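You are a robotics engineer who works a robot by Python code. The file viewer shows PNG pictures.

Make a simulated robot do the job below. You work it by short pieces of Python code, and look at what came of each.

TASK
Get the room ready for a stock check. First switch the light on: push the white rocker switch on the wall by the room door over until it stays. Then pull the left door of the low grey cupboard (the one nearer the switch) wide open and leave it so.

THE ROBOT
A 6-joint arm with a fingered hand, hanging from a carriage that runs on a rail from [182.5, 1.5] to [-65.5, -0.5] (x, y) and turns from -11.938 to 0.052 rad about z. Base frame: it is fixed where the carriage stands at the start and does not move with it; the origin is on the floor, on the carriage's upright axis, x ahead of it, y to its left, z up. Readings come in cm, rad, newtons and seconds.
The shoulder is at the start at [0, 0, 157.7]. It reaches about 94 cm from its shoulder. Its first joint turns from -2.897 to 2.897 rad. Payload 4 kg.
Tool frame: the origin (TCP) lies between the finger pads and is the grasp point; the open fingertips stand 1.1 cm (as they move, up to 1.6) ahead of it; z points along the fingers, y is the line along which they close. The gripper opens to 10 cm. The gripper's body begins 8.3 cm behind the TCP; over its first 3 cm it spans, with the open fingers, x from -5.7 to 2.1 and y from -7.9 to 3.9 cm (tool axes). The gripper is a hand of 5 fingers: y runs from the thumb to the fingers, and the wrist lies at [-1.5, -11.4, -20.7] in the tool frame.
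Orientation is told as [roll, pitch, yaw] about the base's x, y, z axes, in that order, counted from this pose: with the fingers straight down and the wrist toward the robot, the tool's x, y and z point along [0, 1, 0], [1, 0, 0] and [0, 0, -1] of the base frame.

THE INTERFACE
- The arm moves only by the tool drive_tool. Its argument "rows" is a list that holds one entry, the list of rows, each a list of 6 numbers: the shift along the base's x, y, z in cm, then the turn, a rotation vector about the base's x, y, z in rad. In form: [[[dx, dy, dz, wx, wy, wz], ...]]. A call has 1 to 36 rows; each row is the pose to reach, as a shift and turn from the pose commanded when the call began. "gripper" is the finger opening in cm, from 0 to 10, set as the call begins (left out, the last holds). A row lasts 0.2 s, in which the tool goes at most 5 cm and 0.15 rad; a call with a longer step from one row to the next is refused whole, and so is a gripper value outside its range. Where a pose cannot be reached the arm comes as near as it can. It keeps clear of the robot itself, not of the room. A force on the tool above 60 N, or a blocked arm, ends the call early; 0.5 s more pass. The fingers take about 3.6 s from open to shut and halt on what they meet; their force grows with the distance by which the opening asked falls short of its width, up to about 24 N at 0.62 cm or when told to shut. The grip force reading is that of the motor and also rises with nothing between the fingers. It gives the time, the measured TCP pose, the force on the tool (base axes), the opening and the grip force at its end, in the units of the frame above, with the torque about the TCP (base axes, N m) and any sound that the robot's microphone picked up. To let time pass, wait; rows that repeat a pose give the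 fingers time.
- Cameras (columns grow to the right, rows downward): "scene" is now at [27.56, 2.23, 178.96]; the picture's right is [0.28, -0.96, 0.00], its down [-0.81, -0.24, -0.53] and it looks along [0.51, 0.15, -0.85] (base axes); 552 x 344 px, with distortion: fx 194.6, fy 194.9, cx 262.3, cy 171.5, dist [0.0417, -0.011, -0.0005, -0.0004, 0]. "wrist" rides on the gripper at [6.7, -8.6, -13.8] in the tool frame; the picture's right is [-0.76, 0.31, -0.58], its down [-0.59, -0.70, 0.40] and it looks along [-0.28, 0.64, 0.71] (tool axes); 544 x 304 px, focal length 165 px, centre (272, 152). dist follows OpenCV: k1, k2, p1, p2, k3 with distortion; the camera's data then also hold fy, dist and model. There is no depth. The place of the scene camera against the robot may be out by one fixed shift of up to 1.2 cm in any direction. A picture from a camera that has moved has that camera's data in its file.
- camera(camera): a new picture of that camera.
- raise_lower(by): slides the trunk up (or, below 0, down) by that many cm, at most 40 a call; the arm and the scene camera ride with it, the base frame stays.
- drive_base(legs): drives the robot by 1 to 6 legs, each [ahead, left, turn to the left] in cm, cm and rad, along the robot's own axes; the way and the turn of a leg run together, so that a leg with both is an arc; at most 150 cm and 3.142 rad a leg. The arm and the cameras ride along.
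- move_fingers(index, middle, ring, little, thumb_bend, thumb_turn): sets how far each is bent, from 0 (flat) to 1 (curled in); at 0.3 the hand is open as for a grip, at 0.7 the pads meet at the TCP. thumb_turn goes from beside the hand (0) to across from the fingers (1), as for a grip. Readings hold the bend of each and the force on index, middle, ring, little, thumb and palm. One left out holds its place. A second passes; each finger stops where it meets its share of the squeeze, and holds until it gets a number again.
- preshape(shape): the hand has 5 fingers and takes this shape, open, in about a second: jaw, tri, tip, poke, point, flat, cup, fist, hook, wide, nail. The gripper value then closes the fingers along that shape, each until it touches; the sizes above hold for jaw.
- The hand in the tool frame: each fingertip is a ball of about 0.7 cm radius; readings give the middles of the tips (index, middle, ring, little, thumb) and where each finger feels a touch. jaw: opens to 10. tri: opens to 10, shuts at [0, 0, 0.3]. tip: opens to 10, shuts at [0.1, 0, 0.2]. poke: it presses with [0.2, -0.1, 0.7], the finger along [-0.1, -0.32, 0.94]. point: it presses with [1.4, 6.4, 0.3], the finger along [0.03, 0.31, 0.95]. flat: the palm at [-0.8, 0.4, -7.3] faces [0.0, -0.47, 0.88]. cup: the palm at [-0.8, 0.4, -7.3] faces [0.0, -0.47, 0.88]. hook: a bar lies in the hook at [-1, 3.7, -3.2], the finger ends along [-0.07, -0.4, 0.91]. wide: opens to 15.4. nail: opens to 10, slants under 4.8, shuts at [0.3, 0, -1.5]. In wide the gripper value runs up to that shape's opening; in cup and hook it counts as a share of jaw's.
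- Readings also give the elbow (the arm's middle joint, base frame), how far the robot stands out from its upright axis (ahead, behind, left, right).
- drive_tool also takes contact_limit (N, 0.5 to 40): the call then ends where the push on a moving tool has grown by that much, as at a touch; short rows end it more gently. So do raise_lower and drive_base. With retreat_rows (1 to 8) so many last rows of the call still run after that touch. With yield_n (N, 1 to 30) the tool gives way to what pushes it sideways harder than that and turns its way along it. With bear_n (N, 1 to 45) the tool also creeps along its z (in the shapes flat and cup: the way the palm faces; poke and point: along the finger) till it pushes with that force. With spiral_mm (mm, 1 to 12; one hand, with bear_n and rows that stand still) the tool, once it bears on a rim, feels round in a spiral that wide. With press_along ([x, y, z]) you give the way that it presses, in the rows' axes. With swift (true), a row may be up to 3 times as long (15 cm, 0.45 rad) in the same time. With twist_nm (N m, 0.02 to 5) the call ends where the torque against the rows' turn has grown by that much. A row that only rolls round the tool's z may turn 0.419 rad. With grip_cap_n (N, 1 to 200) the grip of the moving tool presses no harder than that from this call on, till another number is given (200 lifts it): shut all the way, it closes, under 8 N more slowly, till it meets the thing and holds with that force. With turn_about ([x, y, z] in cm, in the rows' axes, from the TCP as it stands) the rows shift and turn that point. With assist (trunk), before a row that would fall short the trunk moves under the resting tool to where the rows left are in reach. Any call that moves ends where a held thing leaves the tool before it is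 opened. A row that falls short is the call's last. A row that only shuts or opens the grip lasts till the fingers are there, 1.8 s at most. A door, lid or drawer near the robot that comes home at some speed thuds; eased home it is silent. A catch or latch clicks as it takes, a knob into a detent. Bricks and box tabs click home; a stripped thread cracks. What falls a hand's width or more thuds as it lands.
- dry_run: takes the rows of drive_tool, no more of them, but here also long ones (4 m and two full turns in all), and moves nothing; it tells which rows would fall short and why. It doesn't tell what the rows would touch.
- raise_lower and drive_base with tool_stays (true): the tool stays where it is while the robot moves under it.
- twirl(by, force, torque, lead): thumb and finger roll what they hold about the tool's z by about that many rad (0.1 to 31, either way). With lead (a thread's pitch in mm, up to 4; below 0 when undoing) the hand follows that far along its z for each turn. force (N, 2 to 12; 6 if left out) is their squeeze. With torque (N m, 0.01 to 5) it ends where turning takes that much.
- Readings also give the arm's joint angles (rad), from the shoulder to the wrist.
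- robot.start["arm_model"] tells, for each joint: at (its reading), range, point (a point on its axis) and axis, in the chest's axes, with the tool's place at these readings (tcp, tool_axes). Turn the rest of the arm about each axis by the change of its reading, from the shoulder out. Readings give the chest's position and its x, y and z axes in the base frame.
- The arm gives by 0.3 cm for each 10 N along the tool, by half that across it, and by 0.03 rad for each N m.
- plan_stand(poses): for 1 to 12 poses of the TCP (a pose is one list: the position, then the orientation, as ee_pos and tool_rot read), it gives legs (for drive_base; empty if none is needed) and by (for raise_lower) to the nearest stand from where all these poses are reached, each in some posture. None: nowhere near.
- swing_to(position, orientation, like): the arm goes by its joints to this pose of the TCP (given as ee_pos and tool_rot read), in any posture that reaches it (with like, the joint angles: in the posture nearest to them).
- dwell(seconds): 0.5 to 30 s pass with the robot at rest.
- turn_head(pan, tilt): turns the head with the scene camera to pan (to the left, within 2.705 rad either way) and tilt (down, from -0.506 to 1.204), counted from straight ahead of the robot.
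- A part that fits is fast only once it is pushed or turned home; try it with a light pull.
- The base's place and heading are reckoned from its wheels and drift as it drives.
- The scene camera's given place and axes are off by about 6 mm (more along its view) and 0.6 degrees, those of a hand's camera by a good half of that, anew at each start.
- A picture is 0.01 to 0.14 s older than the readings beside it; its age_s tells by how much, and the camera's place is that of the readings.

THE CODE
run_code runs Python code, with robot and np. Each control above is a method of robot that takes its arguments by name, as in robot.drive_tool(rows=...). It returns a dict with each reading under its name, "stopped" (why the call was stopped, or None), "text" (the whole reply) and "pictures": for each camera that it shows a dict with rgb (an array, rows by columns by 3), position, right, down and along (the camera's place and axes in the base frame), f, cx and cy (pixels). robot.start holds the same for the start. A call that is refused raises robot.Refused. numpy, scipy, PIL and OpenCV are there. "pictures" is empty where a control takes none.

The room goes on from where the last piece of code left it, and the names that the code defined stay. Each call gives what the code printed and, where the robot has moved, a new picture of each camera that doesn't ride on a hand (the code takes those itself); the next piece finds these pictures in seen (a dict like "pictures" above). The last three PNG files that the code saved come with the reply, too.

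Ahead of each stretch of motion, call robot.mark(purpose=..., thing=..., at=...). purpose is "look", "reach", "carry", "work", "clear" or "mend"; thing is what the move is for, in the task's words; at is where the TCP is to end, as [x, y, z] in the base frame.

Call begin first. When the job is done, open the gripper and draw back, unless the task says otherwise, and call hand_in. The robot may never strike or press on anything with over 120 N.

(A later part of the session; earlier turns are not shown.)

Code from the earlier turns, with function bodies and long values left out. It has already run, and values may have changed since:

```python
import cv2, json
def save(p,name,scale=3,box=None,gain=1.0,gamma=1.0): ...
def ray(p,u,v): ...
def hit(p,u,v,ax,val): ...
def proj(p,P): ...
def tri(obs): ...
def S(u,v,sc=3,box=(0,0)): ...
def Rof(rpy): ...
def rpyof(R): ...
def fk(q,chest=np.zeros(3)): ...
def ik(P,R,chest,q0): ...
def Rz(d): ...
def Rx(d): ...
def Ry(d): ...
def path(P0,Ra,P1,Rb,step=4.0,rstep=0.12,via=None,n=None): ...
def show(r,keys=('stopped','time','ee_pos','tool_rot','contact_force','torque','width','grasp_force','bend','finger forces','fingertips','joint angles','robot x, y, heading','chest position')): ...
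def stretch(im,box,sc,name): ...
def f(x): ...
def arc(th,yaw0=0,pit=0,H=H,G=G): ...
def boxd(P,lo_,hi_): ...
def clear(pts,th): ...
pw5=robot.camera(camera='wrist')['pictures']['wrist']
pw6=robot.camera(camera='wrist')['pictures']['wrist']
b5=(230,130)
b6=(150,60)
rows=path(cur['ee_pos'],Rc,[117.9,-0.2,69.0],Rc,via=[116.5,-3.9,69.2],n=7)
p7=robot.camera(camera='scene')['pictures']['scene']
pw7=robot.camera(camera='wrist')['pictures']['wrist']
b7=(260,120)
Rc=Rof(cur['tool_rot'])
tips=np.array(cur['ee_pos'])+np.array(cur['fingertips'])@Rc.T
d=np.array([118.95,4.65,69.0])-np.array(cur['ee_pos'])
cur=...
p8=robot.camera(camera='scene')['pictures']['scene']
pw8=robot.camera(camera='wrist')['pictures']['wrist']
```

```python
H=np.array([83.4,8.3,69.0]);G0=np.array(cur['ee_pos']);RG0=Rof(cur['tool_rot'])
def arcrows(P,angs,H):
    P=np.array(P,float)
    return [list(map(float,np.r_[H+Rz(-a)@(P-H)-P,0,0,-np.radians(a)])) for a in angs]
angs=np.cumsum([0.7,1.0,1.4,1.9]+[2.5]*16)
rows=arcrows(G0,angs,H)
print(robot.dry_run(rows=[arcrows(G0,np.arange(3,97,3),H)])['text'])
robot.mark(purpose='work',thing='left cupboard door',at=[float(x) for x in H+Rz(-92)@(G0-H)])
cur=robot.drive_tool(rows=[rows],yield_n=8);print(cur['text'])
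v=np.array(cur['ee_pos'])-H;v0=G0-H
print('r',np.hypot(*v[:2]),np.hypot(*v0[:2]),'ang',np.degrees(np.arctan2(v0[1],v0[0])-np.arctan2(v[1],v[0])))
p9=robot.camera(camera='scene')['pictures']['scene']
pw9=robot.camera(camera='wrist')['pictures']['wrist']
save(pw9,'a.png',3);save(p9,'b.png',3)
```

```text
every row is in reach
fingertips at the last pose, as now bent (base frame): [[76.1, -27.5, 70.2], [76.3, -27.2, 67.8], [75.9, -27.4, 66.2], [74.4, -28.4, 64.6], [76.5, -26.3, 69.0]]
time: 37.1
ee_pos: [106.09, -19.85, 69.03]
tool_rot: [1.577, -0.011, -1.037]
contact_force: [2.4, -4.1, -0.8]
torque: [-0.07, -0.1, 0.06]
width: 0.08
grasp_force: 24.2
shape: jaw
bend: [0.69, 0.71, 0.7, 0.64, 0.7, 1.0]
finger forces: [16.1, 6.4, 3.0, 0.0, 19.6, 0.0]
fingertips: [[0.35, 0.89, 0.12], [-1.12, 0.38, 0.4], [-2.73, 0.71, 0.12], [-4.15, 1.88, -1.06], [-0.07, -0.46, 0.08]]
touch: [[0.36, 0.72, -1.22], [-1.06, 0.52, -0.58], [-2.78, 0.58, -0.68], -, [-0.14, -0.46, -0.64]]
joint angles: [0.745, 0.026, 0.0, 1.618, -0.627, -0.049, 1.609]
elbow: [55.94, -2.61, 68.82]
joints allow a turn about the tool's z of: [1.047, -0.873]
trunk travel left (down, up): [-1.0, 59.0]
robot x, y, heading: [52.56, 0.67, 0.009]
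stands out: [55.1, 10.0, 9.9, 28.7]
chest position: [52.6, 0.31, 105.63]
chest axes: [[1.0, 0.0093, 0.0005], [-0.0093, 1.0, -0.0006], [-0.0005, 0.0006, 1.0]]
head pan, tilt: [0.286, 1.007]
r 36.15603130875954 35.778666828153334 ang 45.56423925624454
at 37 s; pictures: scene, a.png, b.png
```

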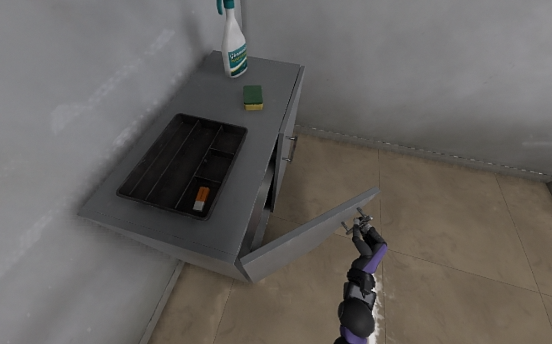

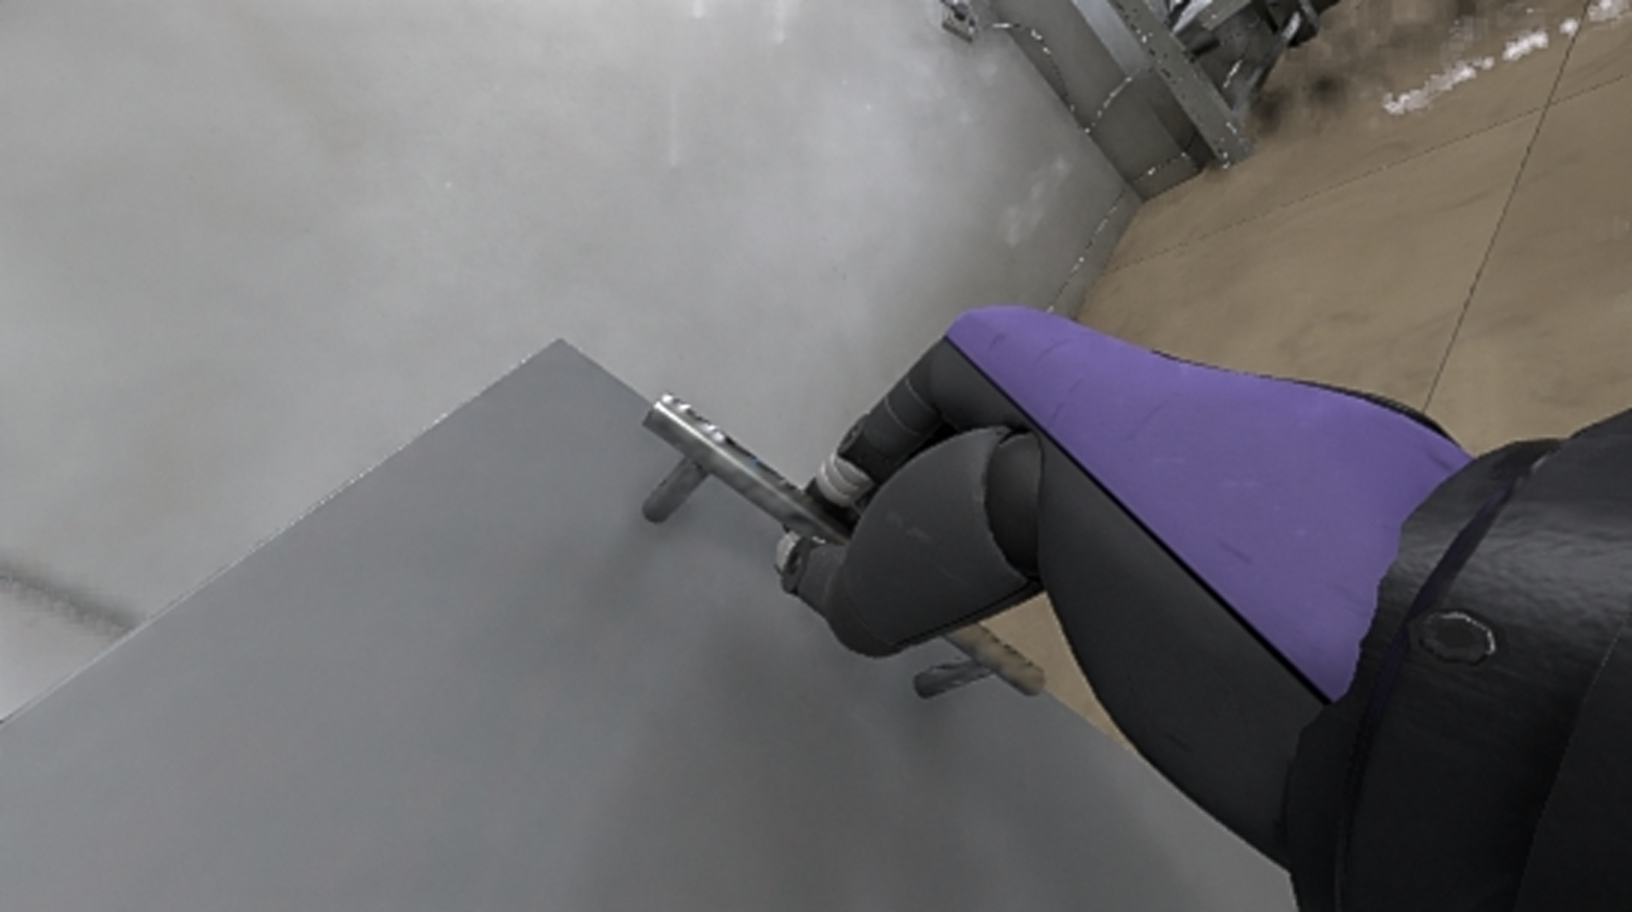

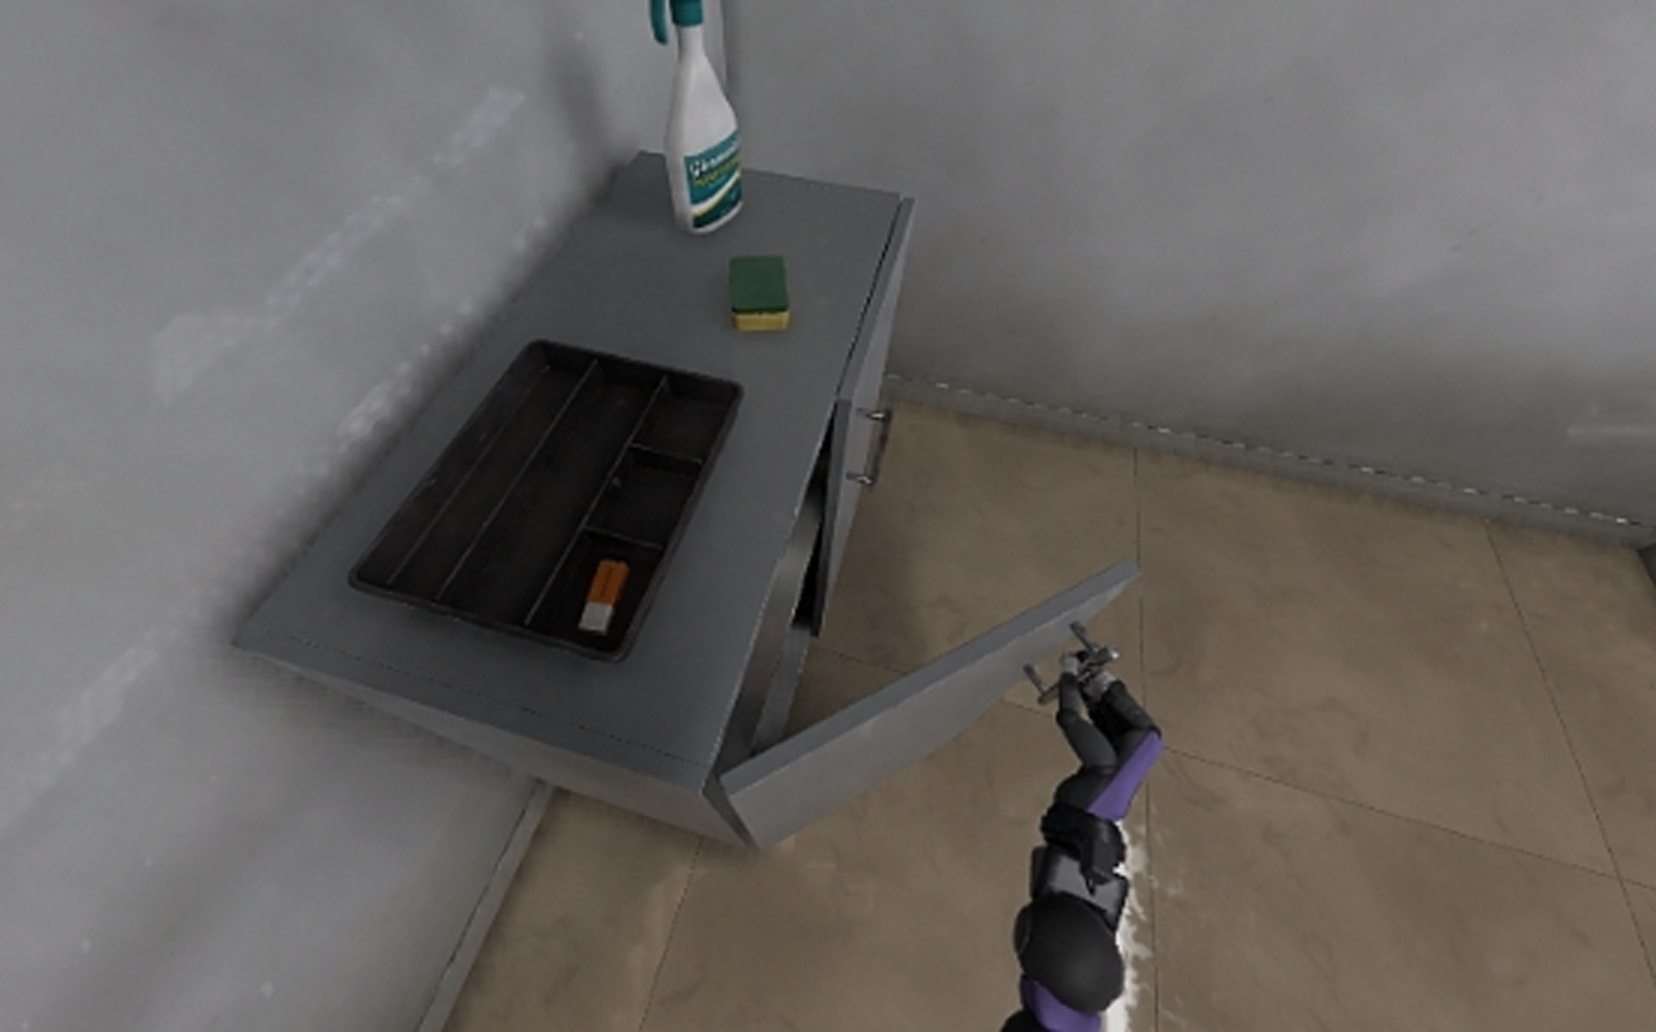

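```python
H=np.array([83.3,7.4,69.0])
def ang():
    v=np.array(cur['ee_pos'])-H;v0=G0-H
    a=np.degrees(np.arctan2(v0[1],v0[0])-np.arctan2(v[1],v[0]));print('r',np.hypot(*v[:2]),np.hypot(*v0[:2]),'ang',a);return a
a0=ang()
cur=robot.drive_tool(rows=[arcrows(cur['ee_pos'],np.cumsum([1.5]+[2.5]*13+[2,1.5]),H)],yield_n=8);show(cur);a1=ang()
if not cur['stopped'] and np.linalg.norm(cur['contact_force'])<14:
    cur=robot.drive_tool(rows=[arcrows(cur['ee_pos'],np.linspace(0,94-a1,14)[1:],H)],yield_n=8,contact_limit=10);print(cur['text']);ang()
p10=robot.camera(camera='scene')['pictures']['scene']
pw10=robot.camera(camera='wrist')['pictures']['wrist']
save(pw10,'a.png',3);save(p10,'b.png',3)
```

```text
r 35.523887737689975 35.80236025739086 ang 45.976837898322366
stopped None
time 40.7
ee_pos [84.66, -27.87, 69.04]
tool_rot [1.572, -0.01, -1.686]
contact_force [-0.8, -0.9, 2.5]
torque [-0.1, -0.01, 0.02]
width 0.08
grasp_force 23.6
bend [0.69, 0.71, 0.7, 0.64, 0.7, 1.0]
finger forces [14.9, 5.6, 2.6, 0.0, 20.3, 0.1]
fingertips [[0.35, 0.89, 0.12], [-1.12, 0.38, 0.4], [-2.73, 0.71, 0.12], [-4.15, 1.88, -1.06], [-0.07, -0.46, 0.08]]
joint angles [0.916, -0.464, 0.0, 2.044, -0.145, 0.0, 1.566]
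robot x, y, heading [52.56, 0.67, 0.009]
chest position [52.47, 0.34, 105.74]
r 35.29621084479183 35.80236025739086 ang 83.67538497287168
time: 43.8
ee_pos: [78.35, -27.58, 69.05]
tool_rot: [1.573, -0.005, -1.866]
contact_force: [-1.1, -1.1, 1.7]
torque: [-0.12, 0.03, 0.05]
width: 0.08
grasp_force: 24.4
shape: jaw
bend: [0.7, 0.71, 0.7, 0.64, 0.7, 1.0]
finger forces: [14.8, 6.0, 2.8, 0.1, 20.1, 0.1]
fingertips: [[0.35, 0.89, 0.12], [-1.09, 0.28, 0.32], [-2.73, 0.71, 0.12], [-4.15, 1.88, -1.06], [-0.04, -0.47, 0.13]]
touch: [[0.38, 0.66, -1.2], [-1.04, 0.5, -0.59], [-2.91, 0.62, -0.82], -, [-0.14, -0.4, -0.63]]
joint angles: [0.785, -0.606, 0.0, 2.119, 0.164, 0.059, 1.578]
elbow: [39.59, 12.73, 73.24]
joints allow a turn about the tool's z of: [0.873, -1.396]
trunk travel left (down, up): [-1.0, 59.0]
robot x, y, heading: [52.56, 0.67, 0.009]
stands out: [32.1, 20.5, 20.4, 31.3]
chest position: [52.48, 0.33, 105.73]
chest axes: [[1.0, 0.0093, 0.0], [-0.0093, 1.0, -0.0005], [0.0, 0.0005, 1.0]]
head pan, tilt: [0.286, 1.007]
r 35.32849982662722 35.80236025739086 ang 93.93801249003259
at 44 s; pictures: scene, a.png, b.png
```

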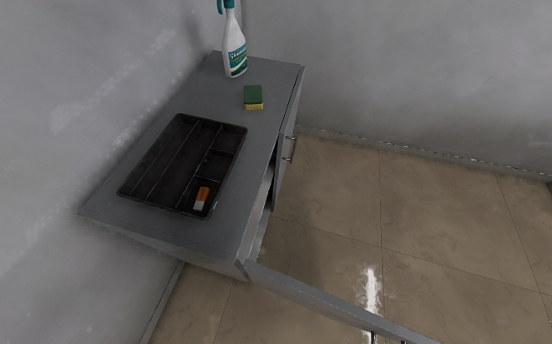

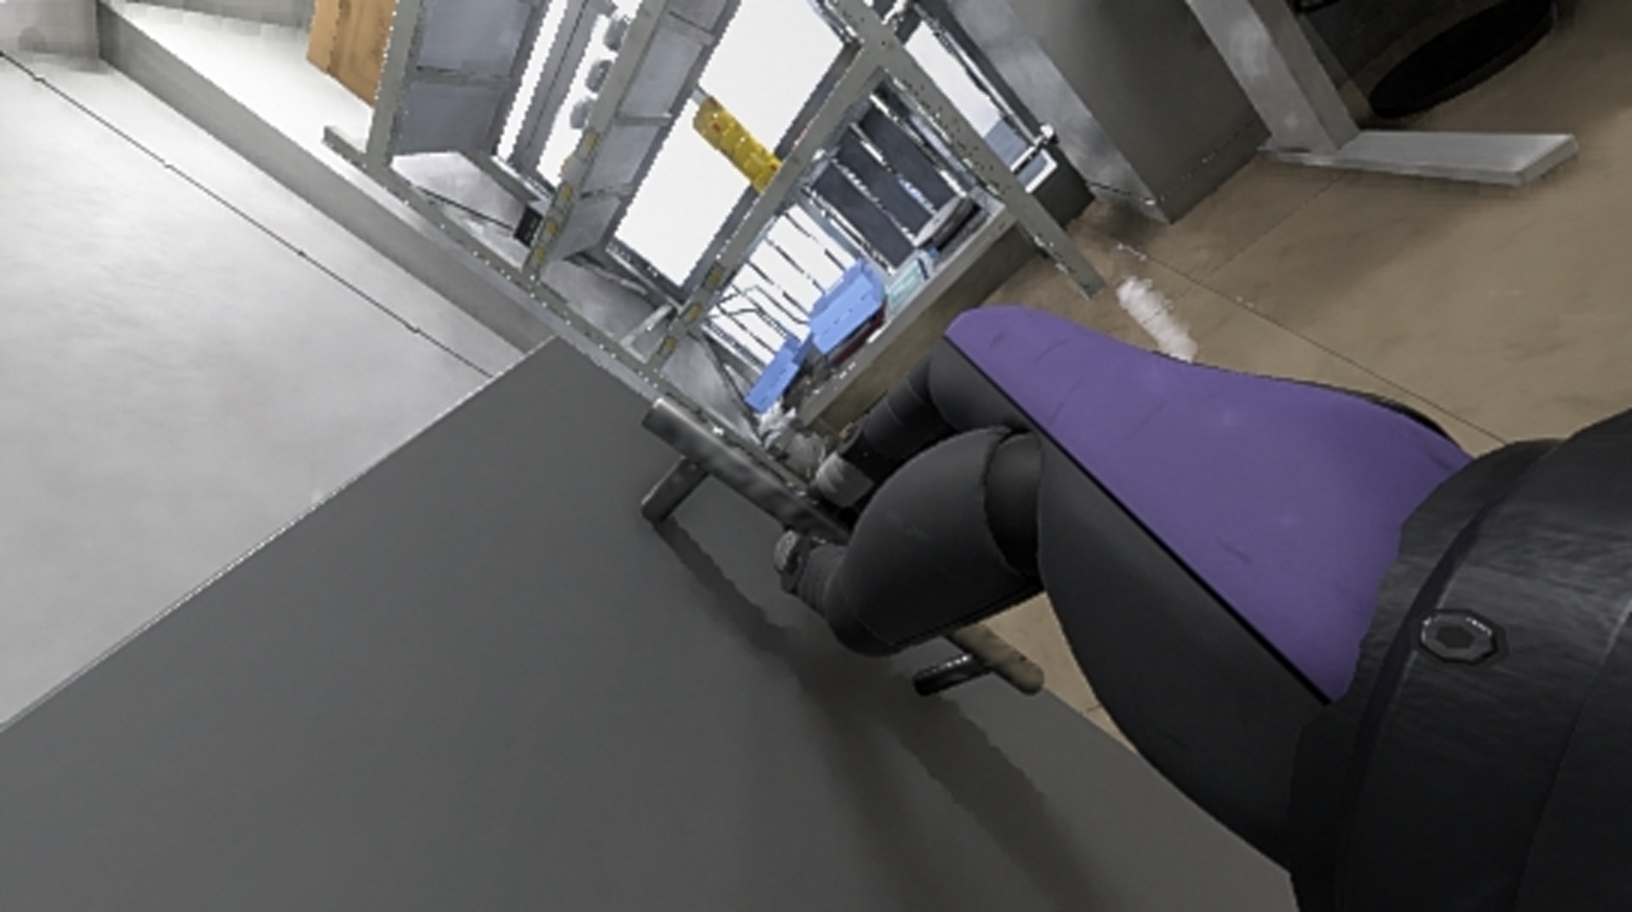

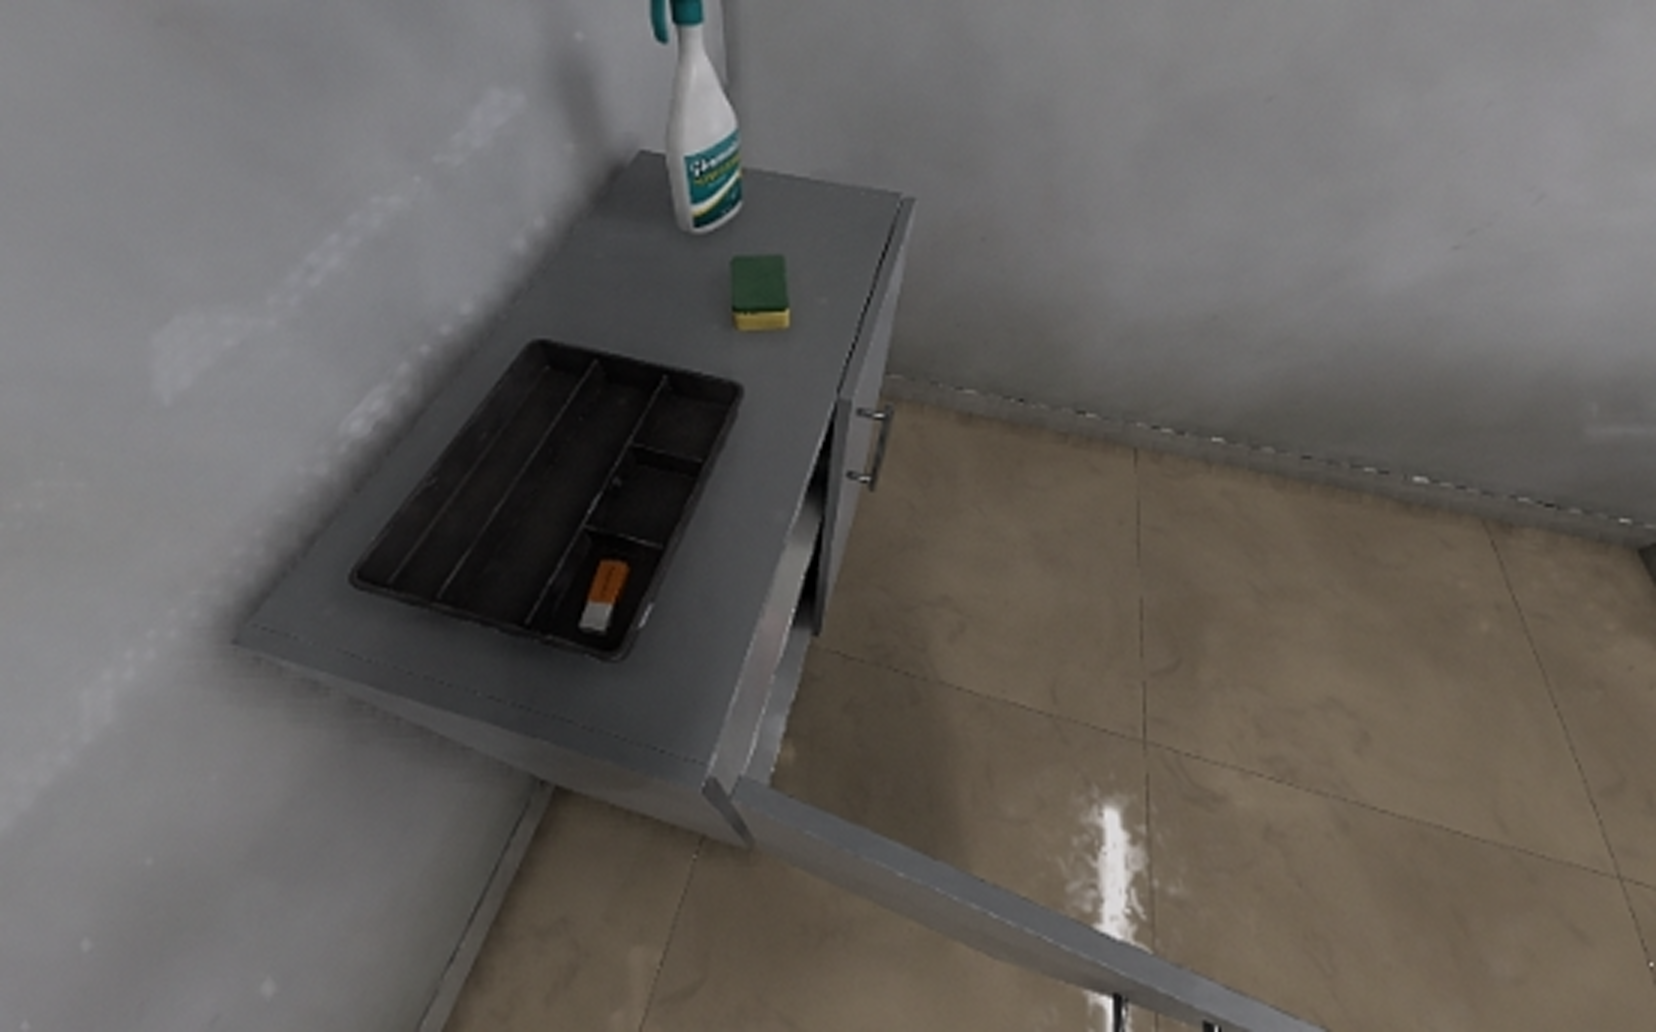

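```python
robot.mark(purpose='clear',thing='left cupboard door',at=[53.3,-27.8,69.0])
cur=robot.drive_tool(rows=[[[0]*6]],gripper=5);show(cur,('stopped','width','finger forces','contact_force'))
if cur['width']>3.5 and max(cur['finger forces'])<1:
    cur=robot.drive_base(legs=[[-25,0,0]]);print(cur['text'])
p11=robot.camera(camera='scene')['pictures']['scene']
pw11=robot.camera(camera='wrist')['pictures']['wrist']
save(pw11,'a.png',2);save(p11,'b.png',3)
```

```text
stopped None
width 5.05
finger forces [0.0, 0.1, 0.0, 0.0, 0.0, 0.0]
contact_force [-0.5, 0.2, 0.7]
time: 47.6
ee_pos: [52.6, -27.78, 68.93]
tool_rot: [1.57, -0.004, -1.87]
contact_force: [-0.4, 0.4, 0.4]
torque: [0.01, 0.04, -0.01]
width: 5.04
grasp_force: 0.0
shape: jaw
bend: [0.5, 0.5, 0.5, 0.5, 0.51, 1.0]
finger forces: [0.0, 0.0, 0.0, 0.1, 0.1, 0.1]
fingertips: [[0.55, 3.18, 0.46], [-1.1, 3.21, 0.41], [-2.66, 3.17, 0.07], [-4.24, 3.37, -1.18], [0.05, -3.27, 0.34]]
joint angles: [0.777, -0.604, 0.0, 2.117, 0.175, 0.059, 1.578]
elbow: [14.44, 12.54, 73.01]
trunk travel left (down, up): [-1.0, 59.0]
robot x, y, heading: [26.81, 0.37, 0.01]
stands out: [32.1, 20.7, 20.4, 33.3]
chest position: [26.88, 0.18, 105.81]
chest axes: [[1.0, 0.0046, -0.0003], [-0.0046, 1.0, 0.0], [0.0003, 0.0, 1.0]]
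head pan, tilt: [0.286, 1.007]
at 48 s; pictures: scene, a.png, b.png
```

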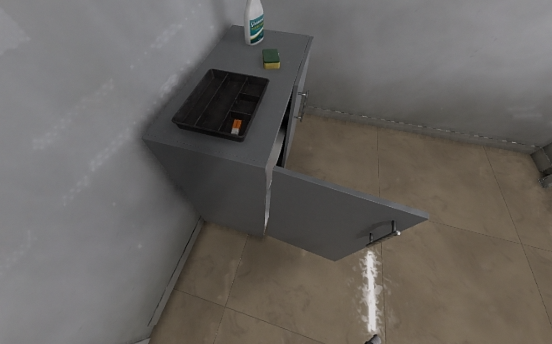

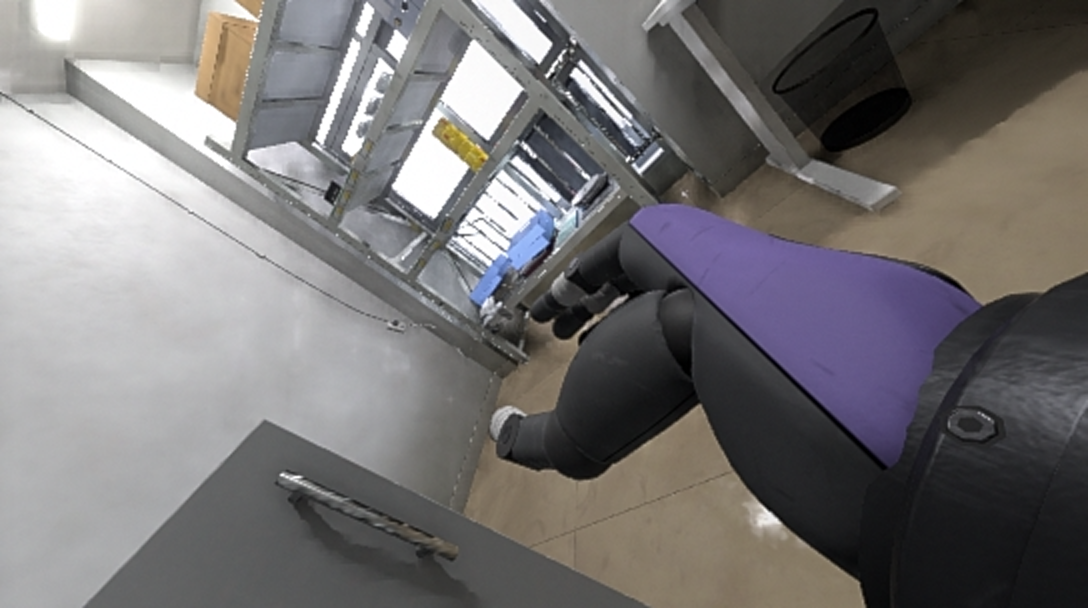

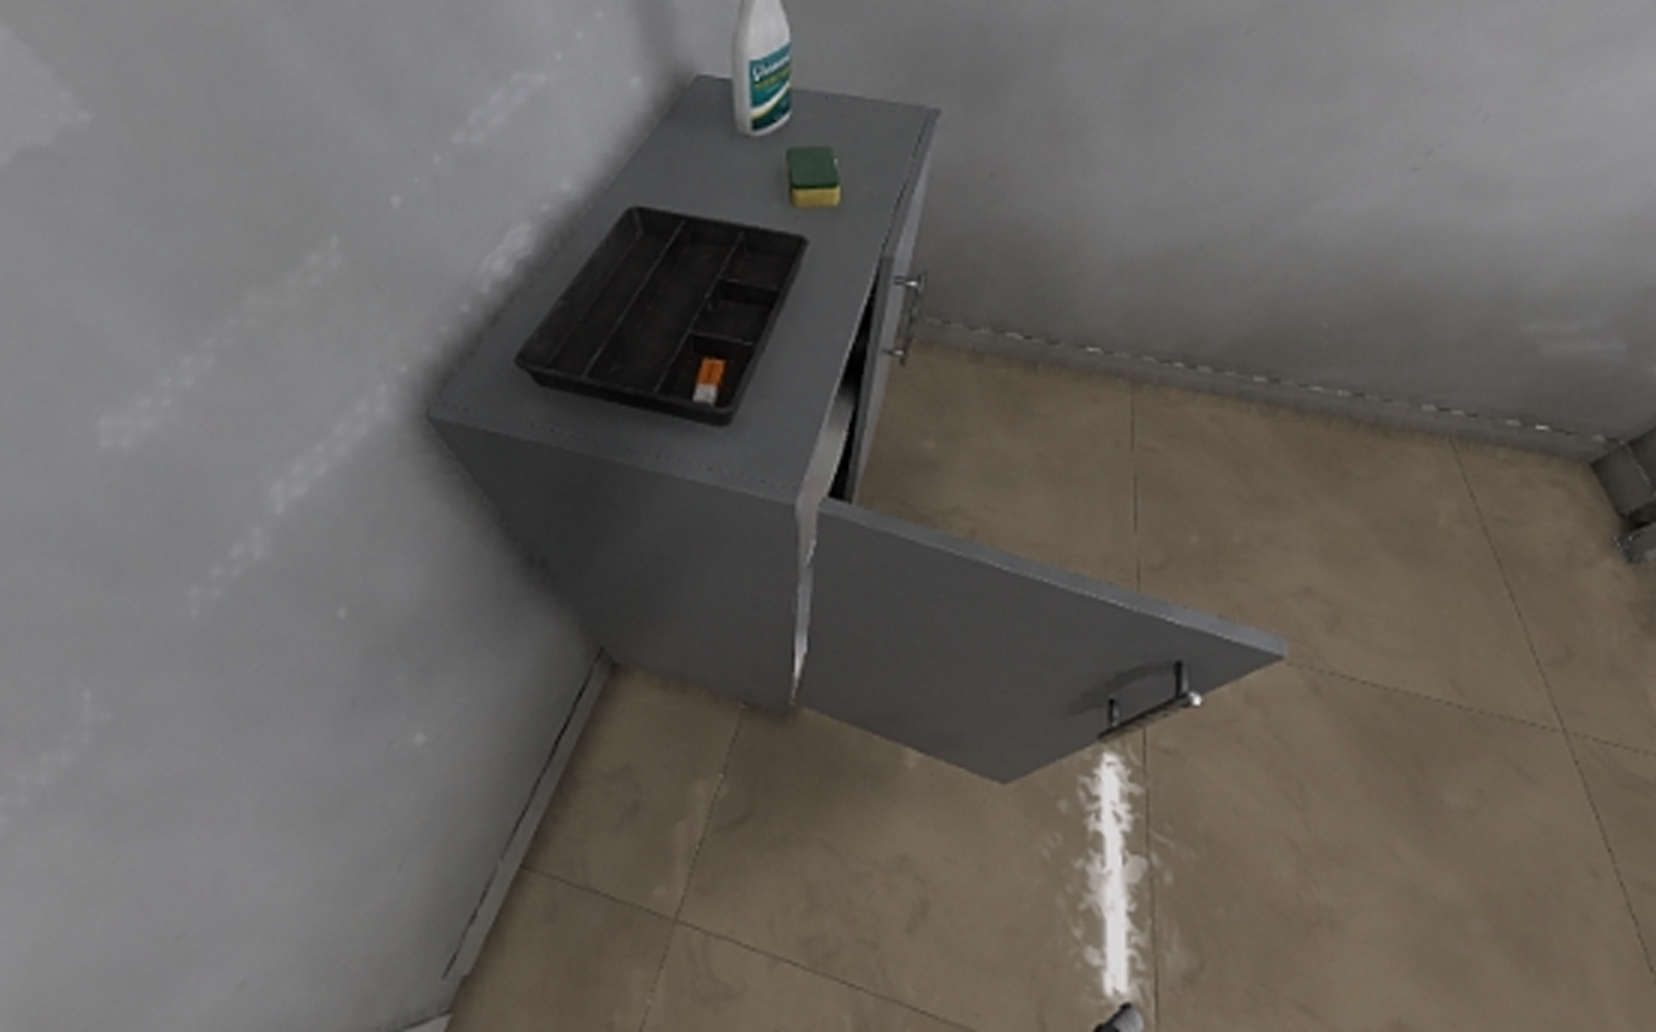

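```python
A=hit(p11,*S(820,508),2,80.2);B=hit(p11,*S(1287,656),2,80.2)
print(A,B,np.linalg.norm(B-A),np.degrees(np.arctan2(-(B-A)[1],(B-A)[0])))
p12=robot.camera(camera='scene')['pictures']['scene']
print(np.abs(cv2.GaussianBlur(p12['rgb'].astype(float)-p11['rgb'],(3,3),0))[160:265,270:435].mean())
```

```text
[84.48  8.41 80.2 ] [ 81.53 -31.25  80.2 ] 39.76366652407023 94.25659076968081
0.43544492544492547
at 48 s; pictures: none, as the robot has not moved
```

Request:
hand_in()

```text
Handed in.
```

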